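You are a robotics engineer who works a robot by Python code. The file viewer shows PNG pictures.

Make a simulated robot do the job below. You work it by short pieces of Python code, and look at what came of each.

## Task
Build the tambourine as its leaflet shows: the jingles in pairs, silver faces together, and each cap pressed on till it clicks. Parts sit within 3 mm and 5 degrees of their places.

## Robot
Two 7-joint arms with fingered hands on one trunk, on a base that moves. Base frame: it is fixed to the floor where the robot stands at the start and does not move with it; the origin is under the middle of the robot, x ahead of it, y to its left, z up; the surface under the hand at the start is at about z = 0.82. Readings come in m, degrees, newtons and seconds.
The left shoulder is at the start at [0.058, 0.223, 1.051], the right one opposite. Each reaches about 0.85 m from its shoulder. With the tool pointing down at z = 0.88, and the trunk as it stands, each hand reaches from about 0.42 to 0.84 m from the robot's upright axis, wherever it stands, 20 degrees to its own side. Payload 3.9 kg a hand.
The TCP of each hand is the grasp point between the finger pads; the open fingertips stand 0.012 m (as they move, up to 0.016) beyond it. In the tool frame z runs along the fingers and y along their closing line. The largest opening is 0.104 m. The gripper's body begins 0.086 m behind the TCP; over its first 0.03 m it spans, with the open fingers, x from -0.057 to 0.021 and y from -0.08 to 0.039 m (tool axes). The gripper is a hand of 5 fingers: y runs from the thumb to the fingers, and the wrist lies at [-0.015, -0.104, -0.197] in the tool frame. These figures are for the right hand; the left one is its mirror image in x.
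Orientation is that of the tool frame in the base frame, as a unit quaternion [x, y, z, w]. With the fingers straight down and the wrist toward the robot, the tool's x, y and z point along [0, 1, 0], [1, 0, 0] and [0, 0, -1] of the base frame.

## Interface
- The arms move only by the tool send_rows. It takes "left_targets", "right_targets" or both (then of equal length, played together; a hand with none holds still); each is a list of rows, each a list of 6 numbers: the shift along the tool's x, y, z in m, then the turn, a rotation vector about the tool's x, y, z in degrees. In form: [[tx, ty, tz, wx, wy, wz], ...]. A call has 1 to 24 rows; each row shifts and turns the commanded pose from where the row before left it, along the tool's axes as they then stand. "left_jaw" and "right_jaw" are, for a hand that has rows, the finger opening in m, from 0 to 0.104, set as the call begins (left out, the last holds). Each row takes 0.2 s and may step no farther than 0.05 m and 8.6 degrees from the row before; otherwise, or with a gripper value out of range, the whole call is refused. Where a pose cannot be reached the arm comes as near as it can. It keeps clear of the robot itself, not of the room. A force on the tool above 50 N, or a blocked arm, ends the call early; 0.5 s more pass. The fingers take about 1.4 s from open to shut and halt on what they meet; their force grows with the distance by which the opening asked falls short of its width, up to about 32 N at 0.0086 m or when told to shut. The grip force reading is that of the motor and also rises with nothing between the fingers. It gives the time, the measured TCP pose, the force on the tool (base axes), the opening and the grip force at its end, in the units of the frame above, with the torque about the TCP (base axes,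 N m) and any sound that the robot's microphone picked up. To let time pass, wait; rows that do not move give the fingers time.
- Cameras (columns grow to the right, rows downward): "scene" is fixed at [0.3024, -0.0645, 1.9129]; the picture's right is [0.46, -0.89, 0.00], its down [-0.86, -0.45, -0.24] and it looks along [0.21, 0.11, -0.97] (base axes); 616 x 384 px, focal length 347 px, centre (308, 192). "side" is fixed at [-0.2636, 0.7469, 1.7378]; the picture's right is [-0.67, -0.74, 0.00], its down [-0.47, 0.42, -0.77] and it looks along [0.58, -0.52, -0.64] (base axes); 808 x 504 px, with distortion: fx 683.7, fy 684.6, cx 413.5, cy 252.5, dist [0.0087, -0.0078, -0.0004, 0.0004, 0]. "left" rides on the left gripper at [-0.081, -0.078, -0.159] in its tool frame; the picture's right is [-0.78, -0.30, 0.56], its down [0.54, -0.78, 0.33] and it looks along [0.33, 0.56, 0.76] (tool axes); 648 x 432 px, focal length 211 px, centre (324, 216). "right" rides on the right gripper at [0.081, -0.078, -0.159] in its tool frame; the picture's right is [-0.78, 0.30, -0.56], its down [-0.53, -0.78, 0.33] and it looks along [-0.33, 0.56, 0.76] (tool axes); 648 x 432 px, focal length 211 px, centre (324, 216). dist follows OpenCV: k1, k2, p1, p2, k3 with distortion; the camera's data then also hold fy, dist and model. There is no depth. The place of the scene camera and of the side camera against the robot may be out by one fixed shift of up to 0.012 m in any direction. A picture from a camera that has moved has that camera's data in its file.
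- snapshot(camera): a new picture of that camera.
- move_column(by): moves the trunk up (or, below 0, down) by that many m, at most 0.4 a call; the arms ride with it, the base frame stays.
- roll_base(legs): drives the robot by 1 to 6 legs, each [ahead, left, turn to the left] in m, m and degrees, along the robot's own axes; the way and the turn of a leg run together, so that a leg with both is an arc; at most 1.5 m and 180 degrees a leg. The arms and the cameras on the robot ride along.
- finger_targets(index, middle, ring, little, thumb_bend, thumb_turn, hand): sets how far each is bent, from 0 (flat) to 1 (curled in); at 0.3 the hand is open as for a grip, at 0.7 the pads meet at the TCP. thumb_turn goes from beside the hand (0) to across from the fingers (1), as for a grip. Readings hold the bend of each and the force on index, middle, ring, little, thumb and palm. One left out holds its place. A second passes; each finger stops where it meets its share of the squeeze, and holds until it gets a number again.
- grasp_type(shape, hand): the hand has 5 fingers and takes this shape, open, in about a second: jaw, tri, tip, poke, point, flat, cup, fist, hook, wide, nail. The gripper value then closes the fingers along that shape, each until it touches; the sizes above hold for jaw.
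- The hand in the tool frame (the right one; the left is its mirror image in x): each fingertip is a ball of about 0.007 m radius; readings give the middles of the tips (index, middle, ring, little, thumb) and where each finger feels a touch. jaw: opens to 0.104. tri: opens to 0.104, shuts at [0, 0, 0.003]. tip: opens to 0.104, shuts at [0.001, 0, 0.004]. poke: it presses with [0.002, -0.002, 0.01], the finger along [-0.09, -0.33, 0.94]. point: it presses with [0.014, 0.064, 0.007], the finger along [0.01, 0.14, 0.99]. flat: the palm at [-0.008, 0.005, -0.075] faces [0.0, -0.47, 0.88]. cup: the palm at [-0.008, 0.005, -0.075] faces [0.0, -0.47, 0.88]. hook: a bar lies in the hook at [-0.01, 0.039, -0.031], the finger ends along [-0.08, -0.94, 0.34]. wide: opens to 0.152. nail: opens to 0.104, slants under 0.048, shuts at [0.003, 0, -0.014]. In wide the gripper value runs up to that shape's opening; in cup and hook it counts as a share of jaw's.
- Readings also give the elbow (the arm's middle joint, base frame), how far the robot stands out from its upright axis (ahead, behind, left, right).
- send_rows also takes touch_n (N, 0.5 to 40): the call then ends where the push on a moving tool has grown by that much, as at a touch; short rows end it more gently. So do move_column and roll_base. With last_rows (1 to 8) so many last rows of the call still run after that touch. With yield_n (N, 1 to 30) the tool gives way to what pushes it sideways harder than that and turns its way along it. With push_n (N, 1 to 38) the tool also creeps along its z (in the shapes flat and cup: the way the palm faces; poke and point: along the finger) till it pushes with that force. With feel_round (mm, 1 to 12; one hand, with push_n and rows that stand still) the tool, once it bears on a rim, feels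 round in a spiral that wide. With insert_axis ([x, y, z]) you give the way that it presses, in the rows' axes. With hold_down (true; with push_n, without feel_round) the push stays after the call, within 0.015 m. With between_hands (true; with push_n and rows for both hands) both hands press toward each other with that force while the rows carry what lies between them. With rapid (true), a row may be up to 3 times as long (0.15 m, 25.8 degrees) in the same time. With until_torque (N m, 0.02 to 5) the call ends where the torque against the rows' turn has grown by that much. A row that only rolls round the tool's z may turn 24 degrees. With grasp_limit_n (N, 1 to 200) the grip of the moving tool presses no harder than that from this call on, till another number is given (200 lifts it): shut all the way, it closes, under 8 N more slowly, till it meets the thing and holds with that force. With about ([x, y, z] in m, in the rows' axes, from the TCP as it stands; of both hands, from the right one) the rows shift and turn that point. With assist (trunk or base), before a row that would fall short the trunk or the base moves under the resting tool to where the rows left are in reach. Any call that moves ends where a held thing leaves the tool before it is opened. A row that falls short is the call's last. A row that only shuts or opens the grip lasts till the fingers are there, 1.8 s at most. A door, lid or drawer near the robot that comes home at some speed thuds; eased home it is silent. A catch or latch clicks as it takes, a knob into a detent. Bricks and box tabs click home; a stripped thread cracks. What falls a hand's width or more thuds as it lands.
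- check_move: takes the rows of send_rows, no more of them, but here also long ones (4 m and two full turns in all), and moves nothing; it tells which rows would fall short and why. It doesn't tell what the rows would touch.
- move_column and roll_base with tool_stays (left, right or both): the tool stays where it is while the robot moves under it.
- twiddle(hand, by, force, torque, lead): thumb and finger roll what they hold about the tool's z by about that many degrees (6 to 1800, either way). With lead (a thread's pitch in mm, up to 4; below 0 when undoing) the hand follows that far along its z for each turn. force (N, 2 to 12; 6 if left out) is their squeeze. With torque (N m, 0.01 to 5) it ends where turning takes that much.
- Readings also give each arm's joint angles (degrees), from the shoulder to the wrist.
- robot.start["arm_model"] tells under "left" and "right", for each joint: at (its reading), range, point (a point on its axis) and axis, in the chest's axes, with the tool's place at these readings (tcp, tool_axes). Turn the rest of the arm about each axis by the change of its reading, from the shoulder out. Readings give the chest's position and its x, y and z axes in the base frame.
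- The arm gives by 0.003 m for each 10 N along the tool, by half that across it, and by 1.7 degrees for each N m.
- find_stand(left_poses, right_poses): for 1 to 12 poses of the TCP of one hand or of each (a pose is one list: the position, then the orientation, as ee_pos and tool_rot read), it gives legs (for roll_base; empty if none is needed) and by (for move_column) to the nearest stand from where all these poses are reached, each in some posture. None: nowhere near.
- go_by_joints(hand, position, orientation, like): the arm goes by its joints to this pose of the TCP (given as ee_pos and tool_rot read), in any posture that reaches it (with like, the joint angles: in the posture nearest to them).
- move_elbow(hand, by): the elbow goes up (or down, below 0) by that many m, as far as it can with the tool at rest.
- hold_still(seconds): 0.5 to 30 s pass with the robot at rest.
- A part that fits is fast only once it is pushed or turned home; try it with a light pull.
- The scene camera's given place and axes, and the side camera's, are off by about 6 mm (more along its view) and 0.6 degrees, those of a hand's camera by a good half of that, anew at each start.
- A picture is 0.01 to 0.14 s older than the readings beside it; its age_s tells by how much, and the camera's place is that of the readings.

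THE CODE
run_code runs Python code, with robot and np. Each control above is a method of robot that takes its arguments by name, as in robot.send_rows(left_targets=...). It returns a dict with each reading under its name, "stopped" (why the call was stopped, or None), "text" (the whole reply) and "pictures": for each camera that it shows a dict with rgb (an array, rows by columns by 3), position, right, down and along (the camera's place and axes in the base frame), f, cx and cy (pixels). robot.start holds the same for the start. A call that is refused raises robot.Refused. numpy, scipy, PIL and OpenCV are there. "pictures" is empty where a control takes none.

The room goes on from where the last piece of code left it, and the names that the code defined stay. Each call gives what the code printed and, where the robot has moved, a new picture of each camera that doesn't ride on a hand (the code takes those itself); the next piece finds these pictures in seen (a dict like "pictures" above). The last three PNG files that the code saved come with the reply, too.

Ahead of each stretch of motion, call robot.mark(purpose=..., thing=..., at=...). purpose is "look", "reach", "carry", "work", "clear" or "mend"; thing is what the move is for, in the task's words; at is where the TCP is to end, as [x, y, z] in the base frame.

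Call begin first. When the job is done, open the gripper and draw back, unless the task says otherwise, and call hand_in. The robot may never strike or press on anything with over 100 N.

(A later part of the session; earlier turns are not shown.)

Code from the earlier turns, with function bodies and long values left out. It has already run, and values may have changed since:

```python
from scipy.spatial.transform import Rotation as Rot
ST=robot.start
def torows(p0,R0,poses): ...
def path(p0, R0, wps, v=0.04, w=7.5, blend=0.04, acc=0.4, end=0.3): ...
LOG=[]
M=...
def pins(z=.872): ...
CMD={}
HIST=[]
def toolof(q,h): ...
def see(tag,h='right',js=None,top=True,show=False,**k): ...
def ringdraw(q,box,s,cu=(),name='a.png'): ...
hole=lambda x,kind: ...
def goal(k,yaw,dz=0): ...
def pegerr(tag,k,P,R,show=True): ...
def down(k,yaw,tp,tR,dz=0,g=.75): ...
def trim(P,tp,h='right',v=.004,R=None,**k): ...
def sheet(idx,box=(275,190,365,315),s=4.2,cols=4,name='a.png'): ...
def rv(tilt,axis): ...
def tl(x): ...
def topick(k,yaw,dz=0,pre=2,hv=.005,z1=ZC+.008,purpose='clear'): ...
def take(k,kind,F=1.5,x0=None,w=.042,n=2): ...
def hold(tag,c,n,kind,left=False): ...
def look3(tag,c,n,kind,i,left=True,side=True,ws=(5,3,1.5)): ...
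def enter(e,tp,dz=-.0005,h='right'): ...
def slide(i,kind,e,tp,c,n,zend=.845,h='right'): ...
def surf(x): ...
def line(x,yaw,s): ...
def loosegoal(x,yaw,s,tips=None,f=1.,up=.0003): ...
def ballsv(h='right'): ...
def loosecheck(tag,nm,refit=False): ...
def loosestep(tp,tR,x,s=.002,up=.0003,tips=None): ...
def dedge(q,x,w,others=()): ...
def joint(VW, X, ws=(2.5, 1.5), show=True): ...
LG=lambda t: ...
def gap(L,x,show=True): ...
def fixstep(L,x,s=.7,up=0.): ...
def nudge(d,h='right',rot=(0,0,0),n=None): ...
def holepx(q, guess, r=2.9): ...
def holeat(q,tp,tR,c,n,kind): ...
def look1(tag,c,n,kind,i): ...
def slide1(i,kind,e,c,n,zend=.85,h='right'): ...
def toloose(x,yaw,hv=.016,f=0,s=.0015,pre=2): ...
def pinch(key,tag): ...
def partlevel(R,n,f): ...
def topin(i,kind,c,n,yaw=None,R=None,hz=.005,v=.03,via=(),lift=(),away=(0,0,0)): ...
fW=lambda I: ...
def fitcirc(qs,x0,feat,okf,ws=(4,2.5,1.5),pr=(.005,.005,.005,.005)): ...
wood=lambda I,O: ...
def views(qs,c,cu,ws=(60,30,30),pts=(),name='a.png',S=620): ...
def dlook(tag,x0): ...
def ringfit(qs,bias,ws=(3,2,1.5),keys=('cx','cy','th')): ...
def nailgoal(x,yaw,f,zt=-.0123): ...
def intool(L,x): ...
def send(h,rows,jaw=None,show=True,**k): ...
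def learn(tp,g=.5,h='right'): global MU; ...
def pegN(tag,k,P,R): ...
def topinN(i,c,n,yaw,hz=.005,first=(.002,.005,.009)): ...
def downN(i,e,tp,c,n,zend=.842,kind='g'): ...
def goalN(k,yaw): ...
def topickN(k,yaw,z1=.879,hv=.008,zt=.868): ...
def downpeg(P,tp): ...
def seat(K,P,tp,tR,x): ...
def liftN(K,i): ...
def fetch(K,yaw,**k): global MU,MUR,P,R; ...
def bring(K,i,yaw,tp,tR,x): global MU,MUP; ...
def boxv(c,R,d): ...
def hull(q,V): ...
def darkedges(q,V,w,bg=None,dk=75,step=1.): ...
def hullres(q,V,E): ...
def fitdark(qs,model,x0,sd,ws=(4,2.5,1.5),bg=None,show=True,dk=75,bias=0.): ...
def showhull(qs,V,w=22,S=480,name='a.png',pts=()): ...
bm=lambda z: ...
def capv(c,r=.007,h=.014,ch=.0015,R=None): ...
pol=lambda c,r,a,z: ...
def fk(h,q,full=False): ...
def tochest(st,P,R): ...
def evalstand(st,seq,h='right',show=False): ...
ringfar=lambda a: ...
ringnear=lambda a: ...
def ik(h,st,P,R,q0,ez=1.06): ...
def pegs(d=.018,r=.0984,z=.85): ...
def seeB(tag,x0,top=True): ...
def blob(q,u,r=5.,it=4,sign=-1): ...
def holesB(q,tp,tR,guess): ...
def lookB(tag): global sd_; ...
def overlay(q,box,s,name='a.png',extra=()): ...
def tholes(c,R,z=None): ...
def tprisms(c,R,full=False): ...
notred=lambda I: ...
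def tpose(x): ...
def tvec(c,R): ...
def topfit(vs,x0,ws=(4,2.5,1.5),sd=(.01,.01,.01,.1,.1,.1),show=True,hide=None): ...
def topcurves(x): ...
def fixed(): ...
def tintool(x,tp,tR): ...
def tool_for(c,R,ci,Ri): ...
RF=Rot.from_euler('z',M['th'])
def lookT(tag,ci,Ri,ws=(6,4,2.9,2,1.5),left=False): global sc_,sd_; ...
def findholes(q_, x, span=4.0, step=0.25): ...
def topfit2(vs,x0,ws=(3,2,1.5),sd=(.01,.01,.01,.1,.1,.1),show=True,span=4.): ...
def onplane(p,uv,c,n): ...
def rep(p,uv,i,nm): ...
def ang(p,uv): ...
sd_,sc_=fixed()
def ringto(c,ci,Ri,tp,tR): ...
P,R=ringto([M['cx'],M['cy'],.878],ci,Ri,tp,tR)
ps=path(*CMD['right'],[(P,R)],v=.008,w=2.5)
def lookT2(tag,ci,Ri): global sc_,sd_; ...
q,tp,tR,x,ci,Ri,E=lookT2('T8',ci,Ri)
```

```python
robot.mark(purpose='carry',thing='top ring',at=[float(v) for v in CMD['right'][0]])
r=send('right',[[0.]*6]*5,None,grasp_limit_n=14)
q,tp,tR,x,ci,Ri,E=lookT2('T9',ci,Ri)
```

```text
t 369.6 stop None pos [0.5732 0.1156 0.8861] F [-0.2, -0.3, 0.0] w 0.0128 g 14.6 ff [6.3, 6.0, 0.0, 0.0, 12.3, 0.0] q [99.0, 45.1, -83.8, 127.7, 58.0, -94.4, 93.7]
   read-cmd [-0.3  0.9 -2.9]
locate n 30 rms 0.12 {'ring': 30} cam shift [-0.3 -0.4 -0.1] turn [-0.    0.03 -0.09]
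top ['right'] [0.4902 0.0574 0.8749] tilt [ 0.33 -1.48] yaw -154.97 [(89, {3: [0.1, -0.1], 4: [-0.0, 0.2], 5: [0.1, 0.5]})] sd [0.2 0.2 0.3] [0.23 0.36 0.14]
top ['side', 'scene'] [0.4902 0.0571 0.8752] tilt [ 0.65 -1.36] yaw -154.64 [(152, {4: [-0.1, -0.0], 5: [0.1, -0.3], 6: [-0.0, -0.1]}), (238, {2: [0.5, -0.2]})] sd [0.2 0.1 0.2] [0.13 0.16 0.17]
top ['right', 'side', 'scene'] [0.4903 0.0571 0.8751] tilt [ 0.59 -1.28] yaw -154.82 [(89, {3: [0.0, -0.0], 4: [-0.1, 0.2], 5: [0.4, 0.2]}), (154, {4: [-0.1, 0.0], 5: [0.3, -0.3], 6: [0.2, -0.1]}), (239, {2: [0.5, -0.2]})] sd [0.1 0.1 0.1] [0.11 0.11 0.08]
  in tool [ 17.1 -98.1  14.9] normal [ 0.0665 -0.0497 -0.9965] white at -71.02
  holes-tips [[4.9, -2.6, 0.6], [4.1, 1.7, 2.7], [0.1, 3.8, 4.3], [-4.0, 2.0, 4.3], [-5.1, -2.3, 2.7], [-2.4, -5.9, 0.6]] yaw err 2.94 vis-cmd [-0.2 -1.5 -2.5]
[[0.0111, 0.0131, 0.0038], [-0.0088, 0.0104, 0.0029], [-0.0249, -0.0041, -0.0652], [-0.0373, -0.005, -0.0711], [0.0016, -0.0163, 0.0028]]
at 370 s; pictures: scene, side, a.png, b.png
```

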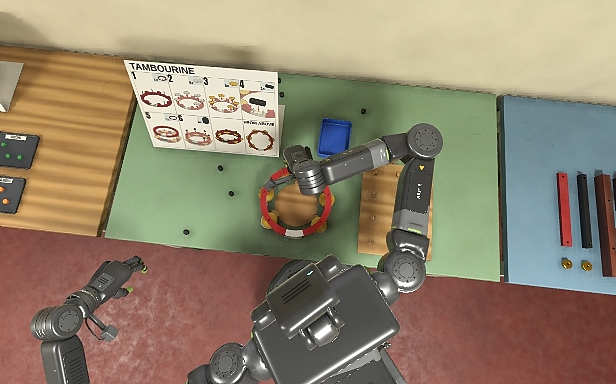

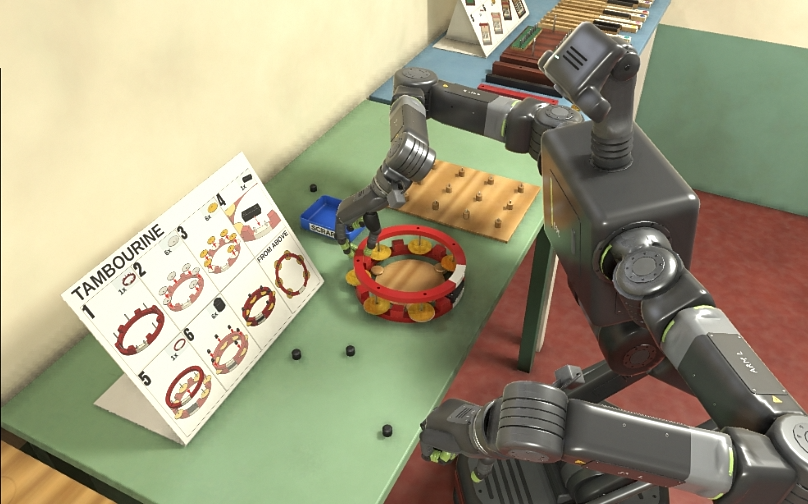

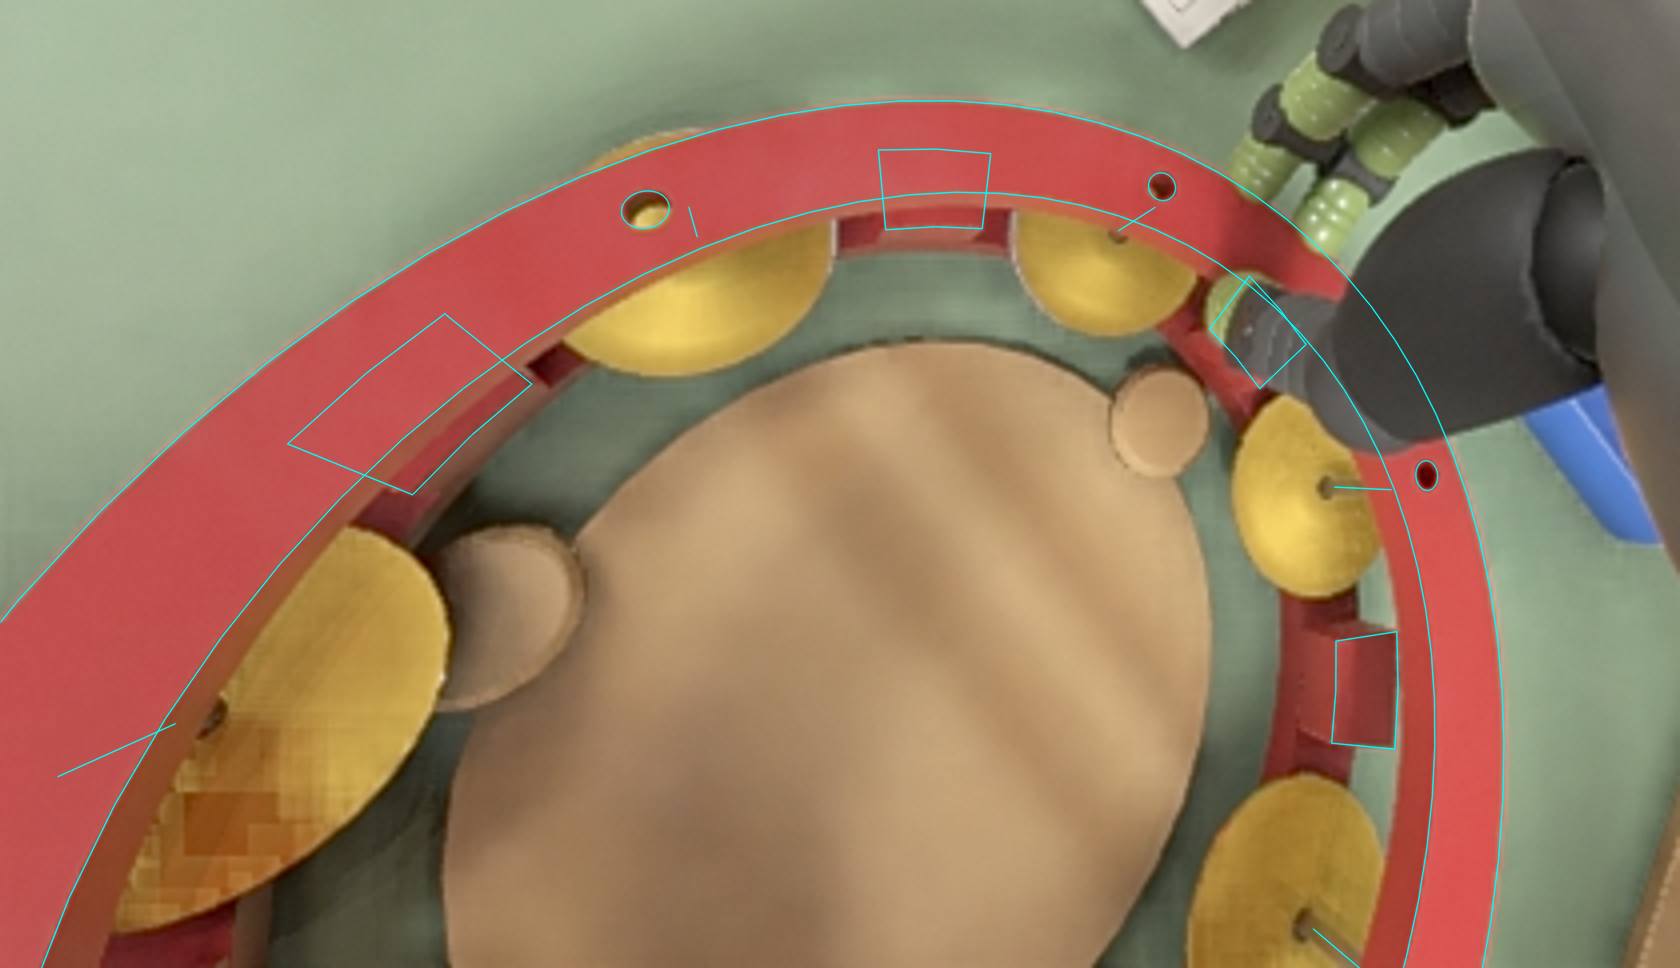

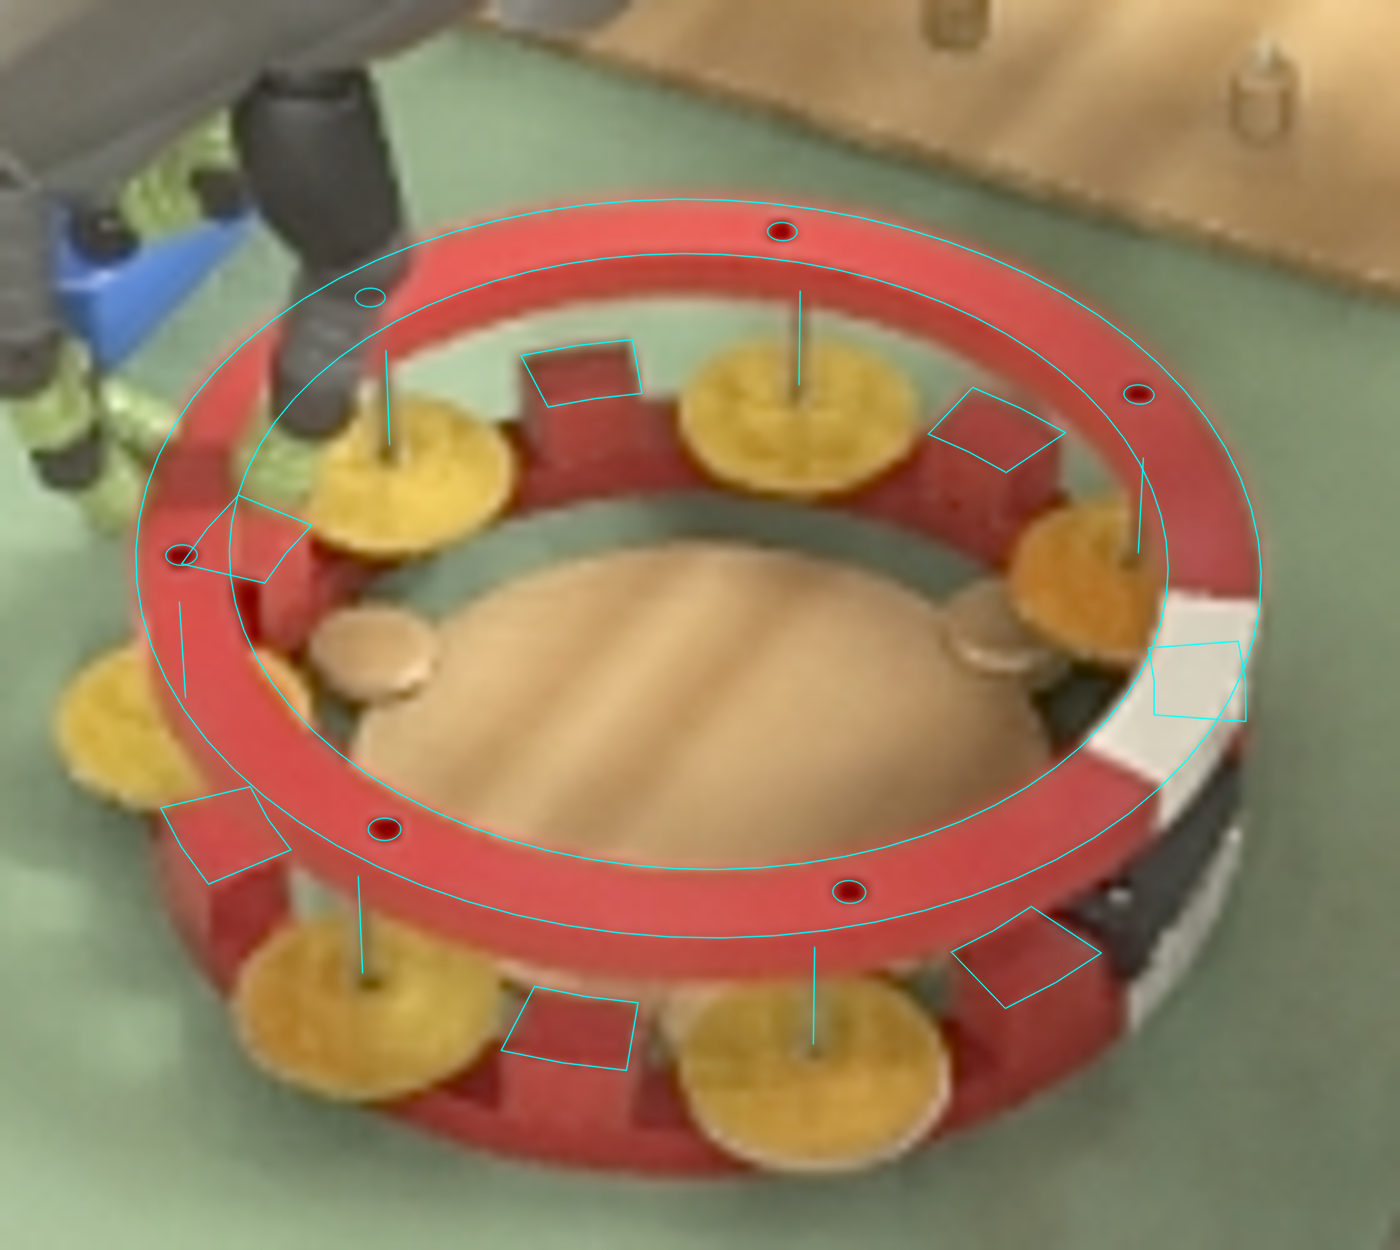

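```python
def ringshift(x,tp,dz=0.,level=0.):
    c,R=tpose(x); Rn=Rot.from_rotvec(np.r_[x[3:5]*(1-level),0])*RF; D=Rn*R.inv(); cn=np.array([M['cx'],M['cy'],c[2]+dz])
    p0,R0=CMD['right']; return p0+(cn+D.apply(tp-c)-tp),D*R0
P,R=ringshift(x,tp,dz=0.0002,level=.2); print(P-CMD['right'][0])
robot.mark(purpose='carry',thing='top ring',at=[float(v) for v in P])
ps=path(*CMD['right'],[(P,R)],v=.0025,w=1.2); print(len(ps))
r=send('right',torows(*CMD['right'],ps)+[[0.]*6])
q,tp,tR,x,ci,Ri,E=lookT2('T10',ci,Ri)
```

```text
[ 0.0029 -0.003  -0.0003]
5
t 371.0 stop None pos [0.5755 0.1109 0.8862] F [0.2, -1.0, -0.4] w 0.0127 g 13.9 ff [5.2, 6.3, 0.0, 0.0, 11.6, 0.0] q [98.9, 45.0, -83.6, 127.8, 58.1, -96.2, 96.4]
   read-cmd [-0.8 -0.8 -2.5]
locate n 29 rms 0.16 {'ring': 29} cam shift [-0.3 -1.1 -0.2] turn [-0.06  0.01 -0.09]
top ['right'] [0.491  0.0571 0.8754] tilt [ 0.64 -0.71] yaw -156.67 [(92, {3: [0.0, -0.1], 4: [0.0, 0.2], 5: [0.1, 0.4]})] sd [0.2 0.2 0.3] [0.22 0.36 0.13]
top ['side', 'scene'] [0.4911 0.0568 0.8754] tilt [ 0.93 -0.65] yaw -156.68 [(155, {6: [-0.0, -0.1]}), (234, {})] sd [0.2 0.2 0.2] [0.16 0.17 0.25]
top ['right', 'side', 'scene'] [0.491  0.0569 0.8756] tilt [ 0.86 -0.6 ] yaw -156.6 [(91, {3: [0.0, -0.1], 4: [-0.1, 0.2], 5: [0.1, 0.2]}), (154, {6: [-0.0, -0.1]}), (230, {})] sd [0.1 0.1 0.1] [0.12 0.12 0.07]
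  in tool [ 15.2 -98.3  14.9] normal [ 0.0571 -0.0495 -0.9971] white at -72.1
  holes-tips [[2.6, -2.1, 0.8], [2.3, -0.4, 2.0], [0.7, 0.5, 3.5], [-0.9, -0.2, 4.4], [-1.4, -1.9, 3.8], [-0.3, -3.3, 2.3]] yaw err 1.16 vis-cmd [-0.7 -1.4 -2.3]
[[0.0085, 0.0131, 0.0037], [-0.0091, 0.0107, 0.0039], [-0.0249, -0.0041, -0.0652], [-0.0373, -0.005, -0.0711], [0.0015, -0.016, 0.0032]]
at 371 s; pictures: scene, side, a.png, b.png
```

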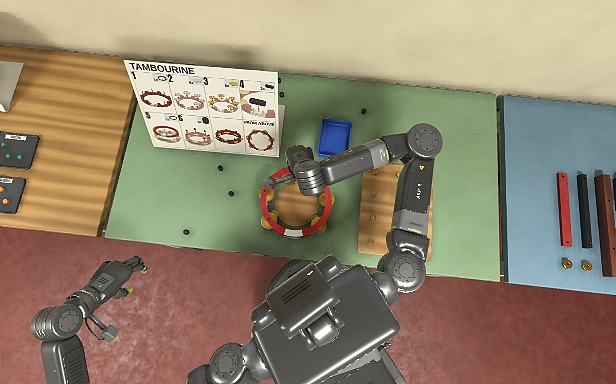

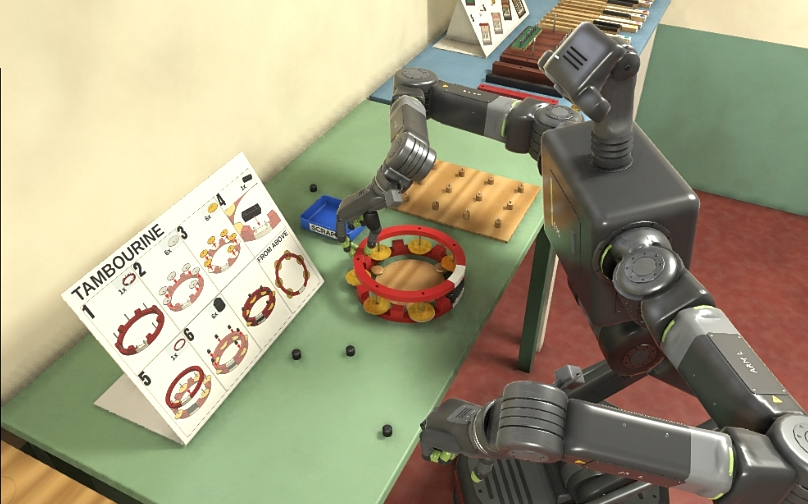

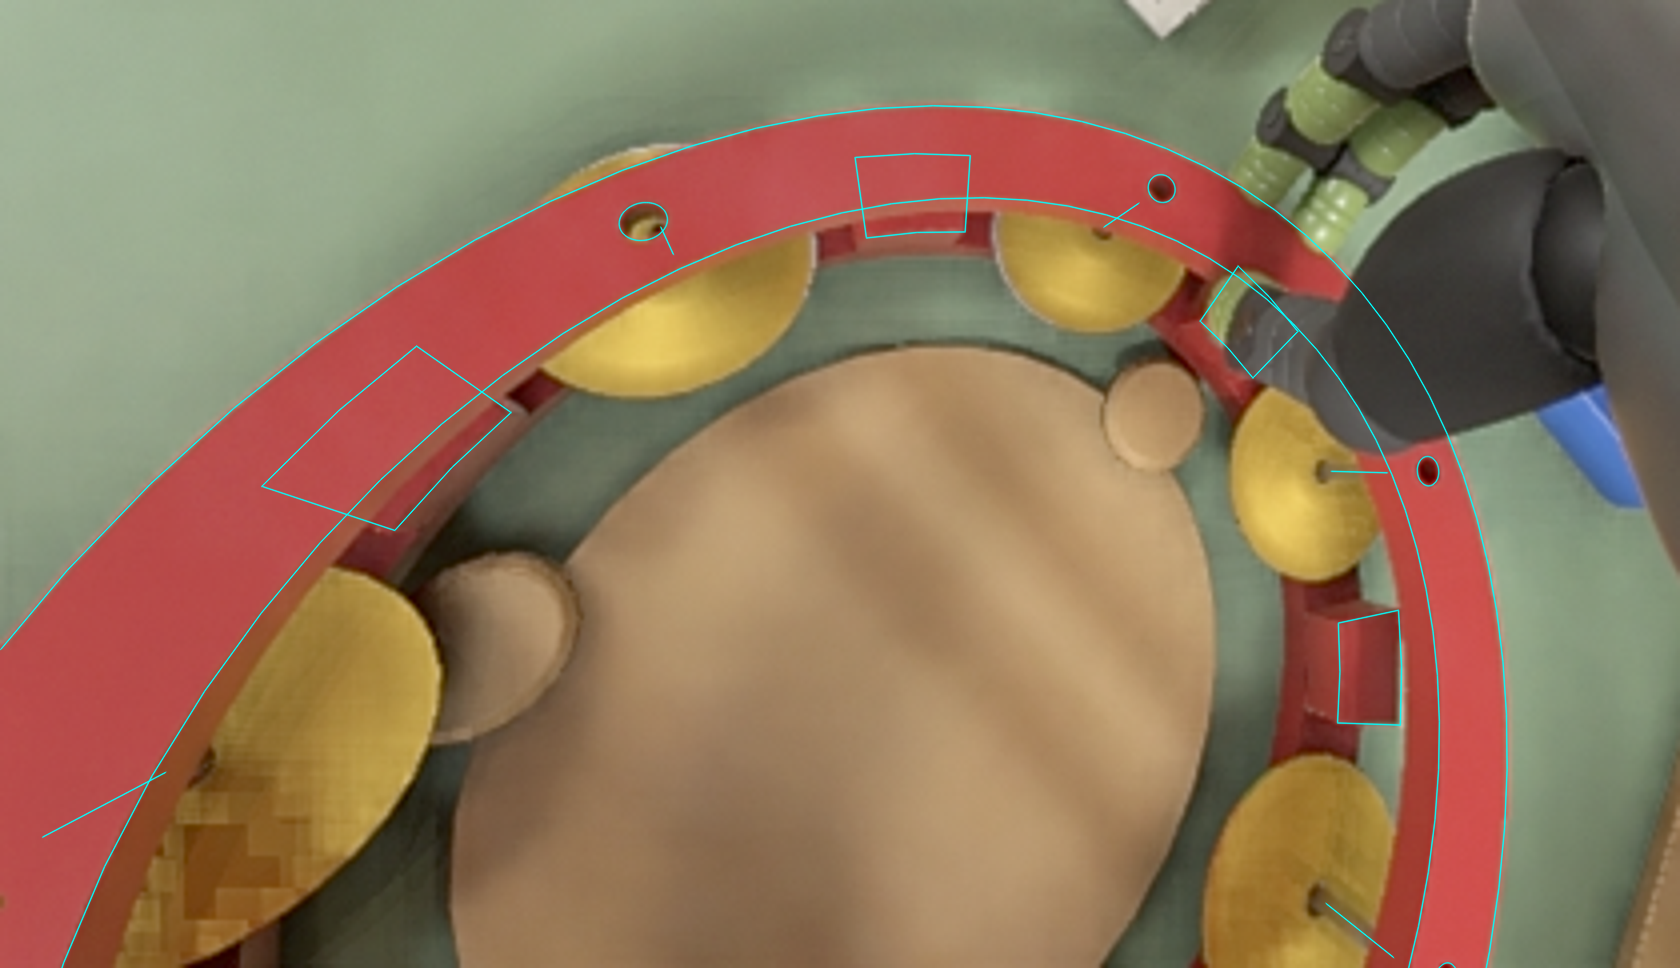

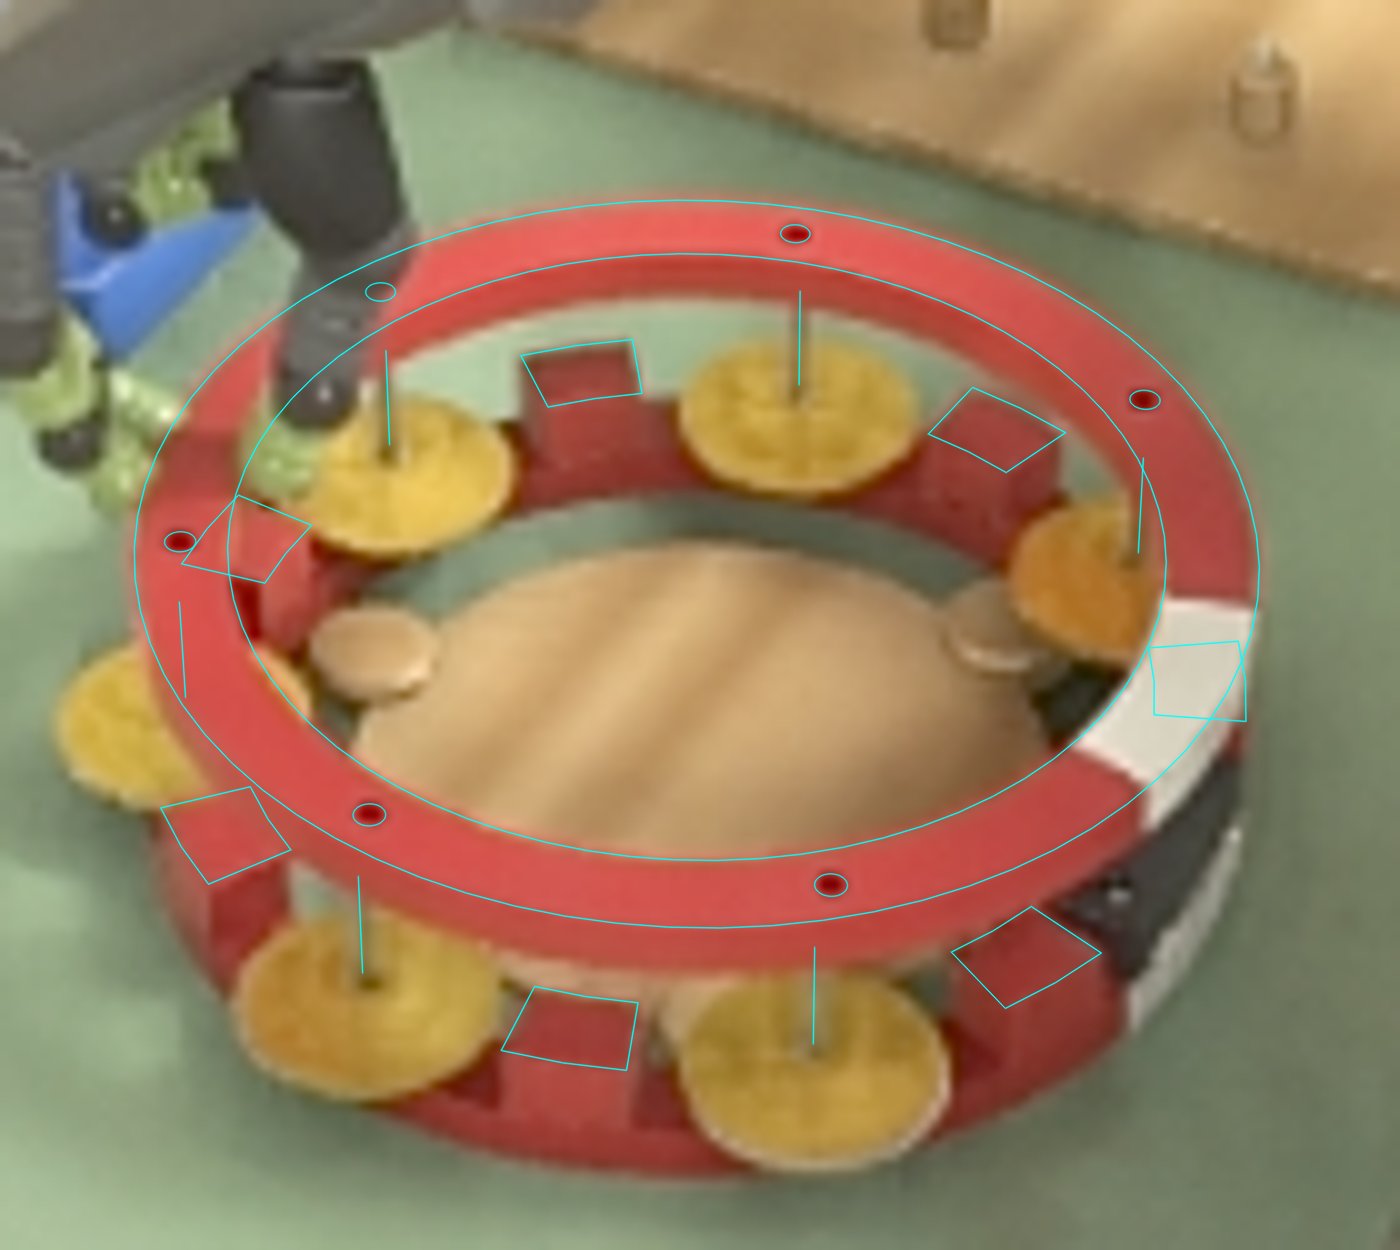

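```python
P,R=ringshift(x,tp,dz=0.0,level=.5); print(P-CMD['right'][0])
robot.mark(purpose='carry',thing='top ring',at=[float(v) for v in P-[0,0,.007]])
ps=path(*CMD['right'],[(P,R)],v=.0025,w=1.0)+[(P-[0,0,d],R) for d in(.001,.003,.005,.007)]; print(len(ps))
r=send('right',torows(*CMD['right'],ps),touch_n=3)
q,tp,tR,x,ci,Ri,E=lookT2('T11',ci,Ri)
```

```text
[ 0.0005 -0.0001 -0.0008]
7
t 372.8 stop None pos [0.5776 0.1109 0.8794] F [-0.8, -0.1, 1.2] w 0.0128 g 14.3 ff [5.3, 6.0, 0.0, 0.0, 12.5, 0.0] q [98.0, 44.8, -84.1, 127.6, 57.2, -96.6, 97.5]
   read-cmd [ 0.8 -0.7 -1.4]
locate n 27 rms 0.22 {'ring': 27} cam shift [-0.2 -0.4  0.4] turn [-0.01 -0.03 -0.06]
top ['right'] [0.4919 0.0562 0.8746] tilt [-1.01  2.53] yaw -156.88 [(86, {3: [0.1, -0.1], 4: [0.1, 0.2], 5: [0.1, 0.4]})] sd [0.2 0.2 0.4] [0.23 0.39 0.14]
top ['side', 'scene'] [0.4918 0.0562 0.8747] tilt [-0.97  2.39] yaw -156.85 [(168, {5: [0.1, -0.1], 6: [0.0, -0.1]}), (209, {1: [-0.2, -0.0], 4: [-0.4, 0.2], 5: [1.0, -1.2]})] sd [0.2 0.2 0.2] [0.14 0.16 0.18]
top ['right', 'side', 'scene'] [0.4919 0.0562 0.8746] tilt [-1.    2.42] yaw -156.89 [(85, {3: [0.0, -0.2], 4: [0.1, 0.2], 5: [0.2, 0.3]}), (167, {5: [0.2, -0.1], 6: [0.1, -0.1]}), (212, {1: [-0.2, -0.0], 4: [-0.5, 0.2], 5: [0.9, -1.0]})] sd [0.1 0.1 0.1] [0.11 0.11 0.07]
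  in tool [ 13.8 -99.2   8.6] normal [ 0.0448  0.0097 -0.9989] white at -72.88
  holes-tips [[3.0, -2.7, 4.4], [2.7, -1.4, 0.5], [1.5, -0.8, -2.6], [0.3, -1.3, -2.5], [-0.0, -2.5, 0.6], [0.8, -3.6, 4.4]] yaw err 0.87 vis-cmd [ 0.2 -2.  -1.8]
[[0.0085, 0.0131, 0.0037], [-0.0091, 0.0107, 0.0039], [-0.0249, -0.0041, -0.0652], [-0.0373, -0.005, -0.0711], [0.0013, -0.0154, 0.0024]]
at 373 s; pictures: scene, side, a.png, b.png
```

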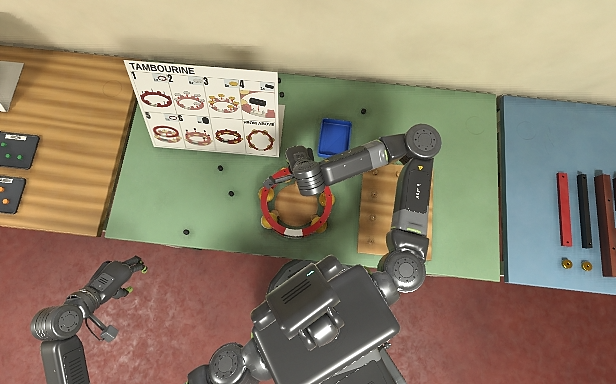

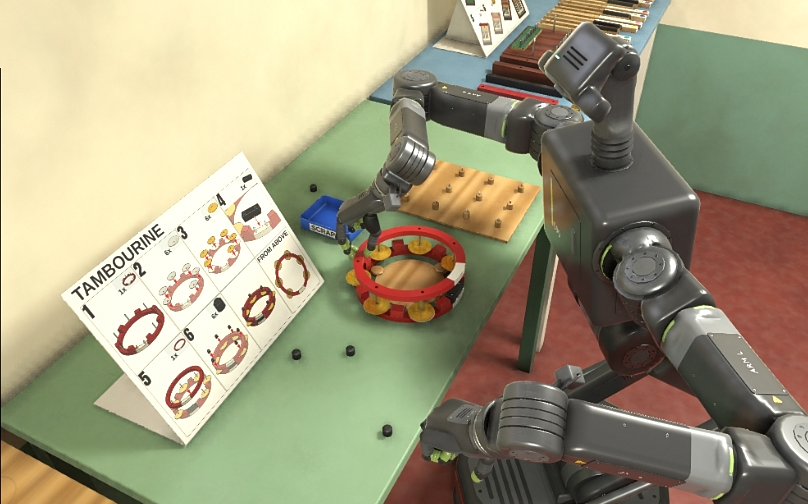

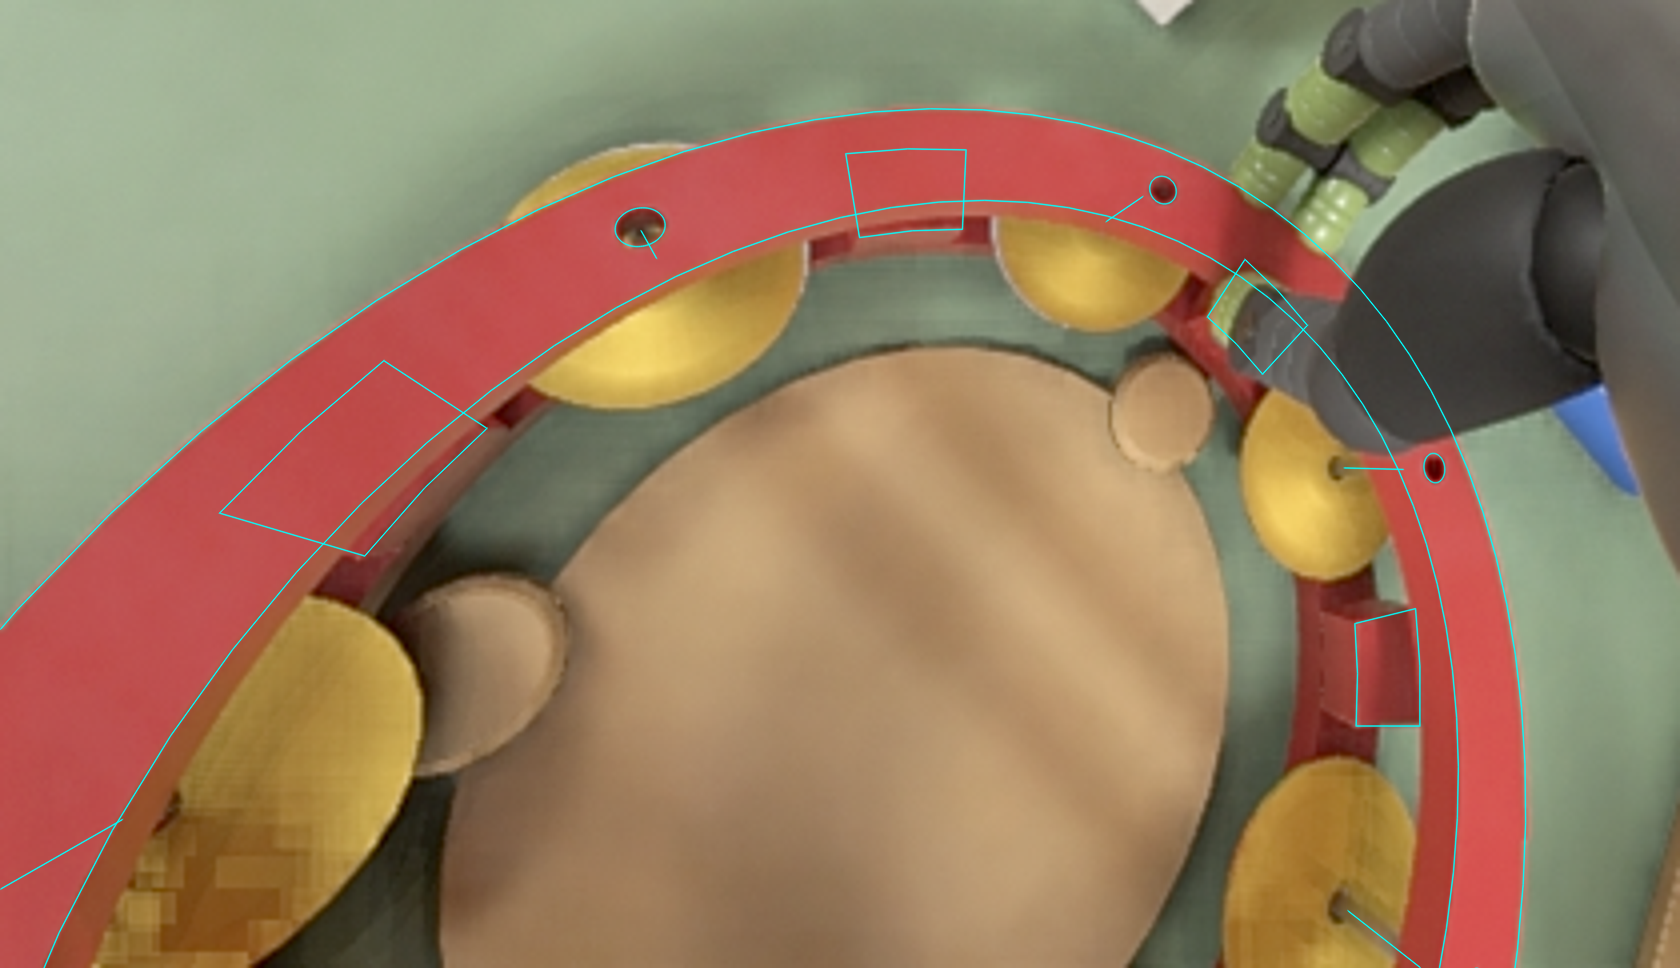

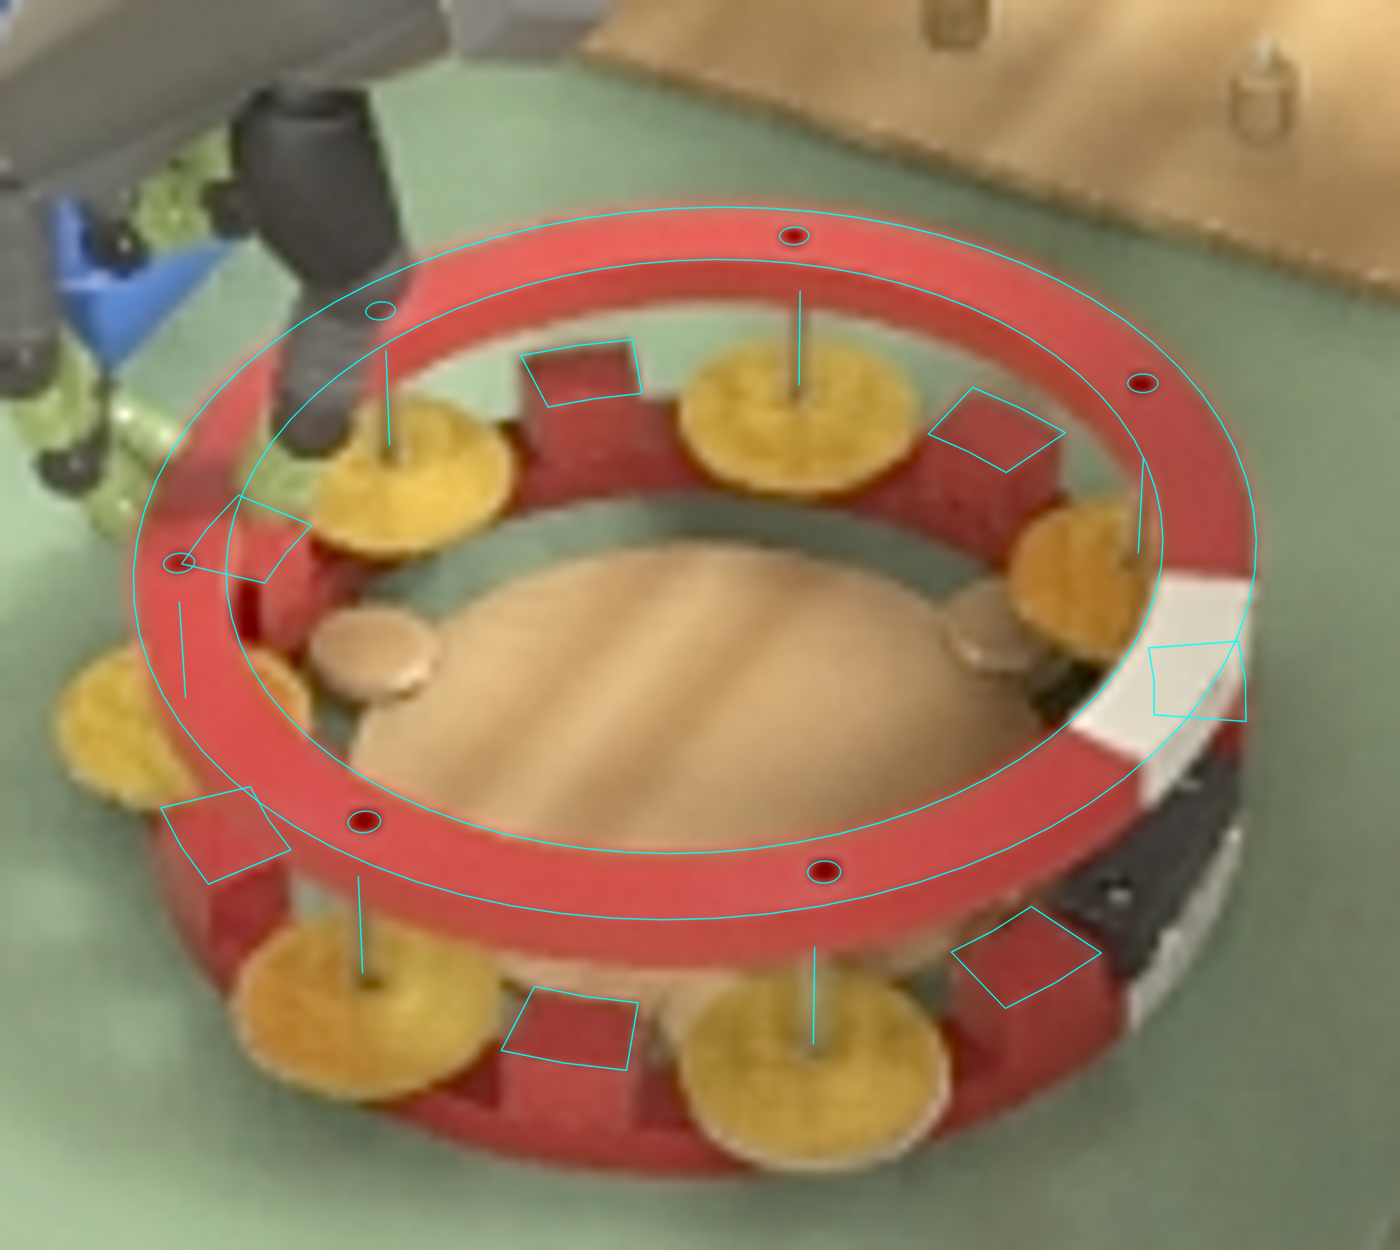

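```python
P1,R1=ringshift(x,tp,dz=0.0005,level=0.); P2,R2=ringshift(x,tp,dz=-0.004,level=.7); print(P1-CMD['right'][0],P2-CMD['right'][0])
robot.mark(purpose='carry',thing='top ring',at=[float(v) for v in P2])
ps=path(*CMD['right'],[(P1,R1)],v=.0015,w=.6)+[(P1,R1)]+path(P1,R1,[(P2,R2)],v=.002,w=1.); print(len(ps))
r=send('right',torows(*CMD['right'],ps),touch_n=4)
q,tp,tR,x,ci,Ri,E=lookT2('T12',ci,Ri)
```

```text
[-0.0007  0.001   0.0005] [-0.0009  0.0009 -0.0008]
9
t 374.9 stop None pos [0.577  0.1115 0.8767] F [-0.3, -0.1, -0.2] w 0.0131 g 14.1 ff [5.1, 6.4, 0.0, 0.0, 11.6, 0.0] q [97.9, 43.5, -84.8, 128.0, 55.5, -98.3, 99.4]
   read-cmd [ 1.1 -1.  -3.3]
locate n 21 rms 0.13 {'ring': 21} cam shift [-0.2 -0.4 -0.3] turn [-0.03  0.03 -0.01]
top ['right'] [0.4921 0.0585 0.8613] tilt [ 2.59 -1.42] yaw -156.74 [(72, {3: [0.1, -0.4], 4: [0.2, 0.6], 5: [-0.0, 0.1]})] sd [0.2 0.2 0.5] [0.22 0.44 0.15]
top ['side', 'scene'] [0.4908 0.0585 0.8607] tilt [ 2.8  -3.05] yaw -157.46 [(127, {1: [3.1, -2.0], 4: [-0.2, -0.6], 5: [0.0, 0.1], 6: [-0.0, -0.3]}), (242, {1: [0.2, 0.2], 6: [0.2, 0.2]})] sd [0.2 0.1 0.2] [0.16 0.18 0.17]
top ['right', 'side', 'scene'] [0.4913 0.0587 0.8604] tilt [ 2.79 -2.86] yaw -157.27 [(71, {3: [-0.6, -2.0], 4: [-0.1, 0.1], 5: [0.5, -0.1]}), (127, {1: [2.7, -1.7], 4: [0.0, -0.9], 5: [0.1, -0.0], 6: [0.1, -0.2]}), (239, {1: [0.1, 0.4], 6: [0.1, 0.2]})] sd [0.1 0.1 0.1] [0.12 0.13 0.09]
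  in tool [ 12.1 -98.6  17.8] normal [ 0.0428 -0.0802 -0.9959] white at -73.67
  holes-tips [[1.9, 0.1, -18.6], [1.6, 0.7, -13.6], [0.8, 0.9, -7.8], [0.1, 0.6, -5.6], [-0.0, -0.1, -8.6], [0.6, -0.5, -14.6]] yaw err 0.49 vis-cmd [ 0.1 -1.4 -3.4]
[[0.0085, 0.0131, 0.0037], [-0.0091, 0.0107, 0.0039], [-0.0249, -0.0041, -0.0652], [-0.0373, -0.005, -0.0711], [0.0008, -0.0156, 0.0036]]
at 375 s; pictures: scene, side, a.png, b.png
```

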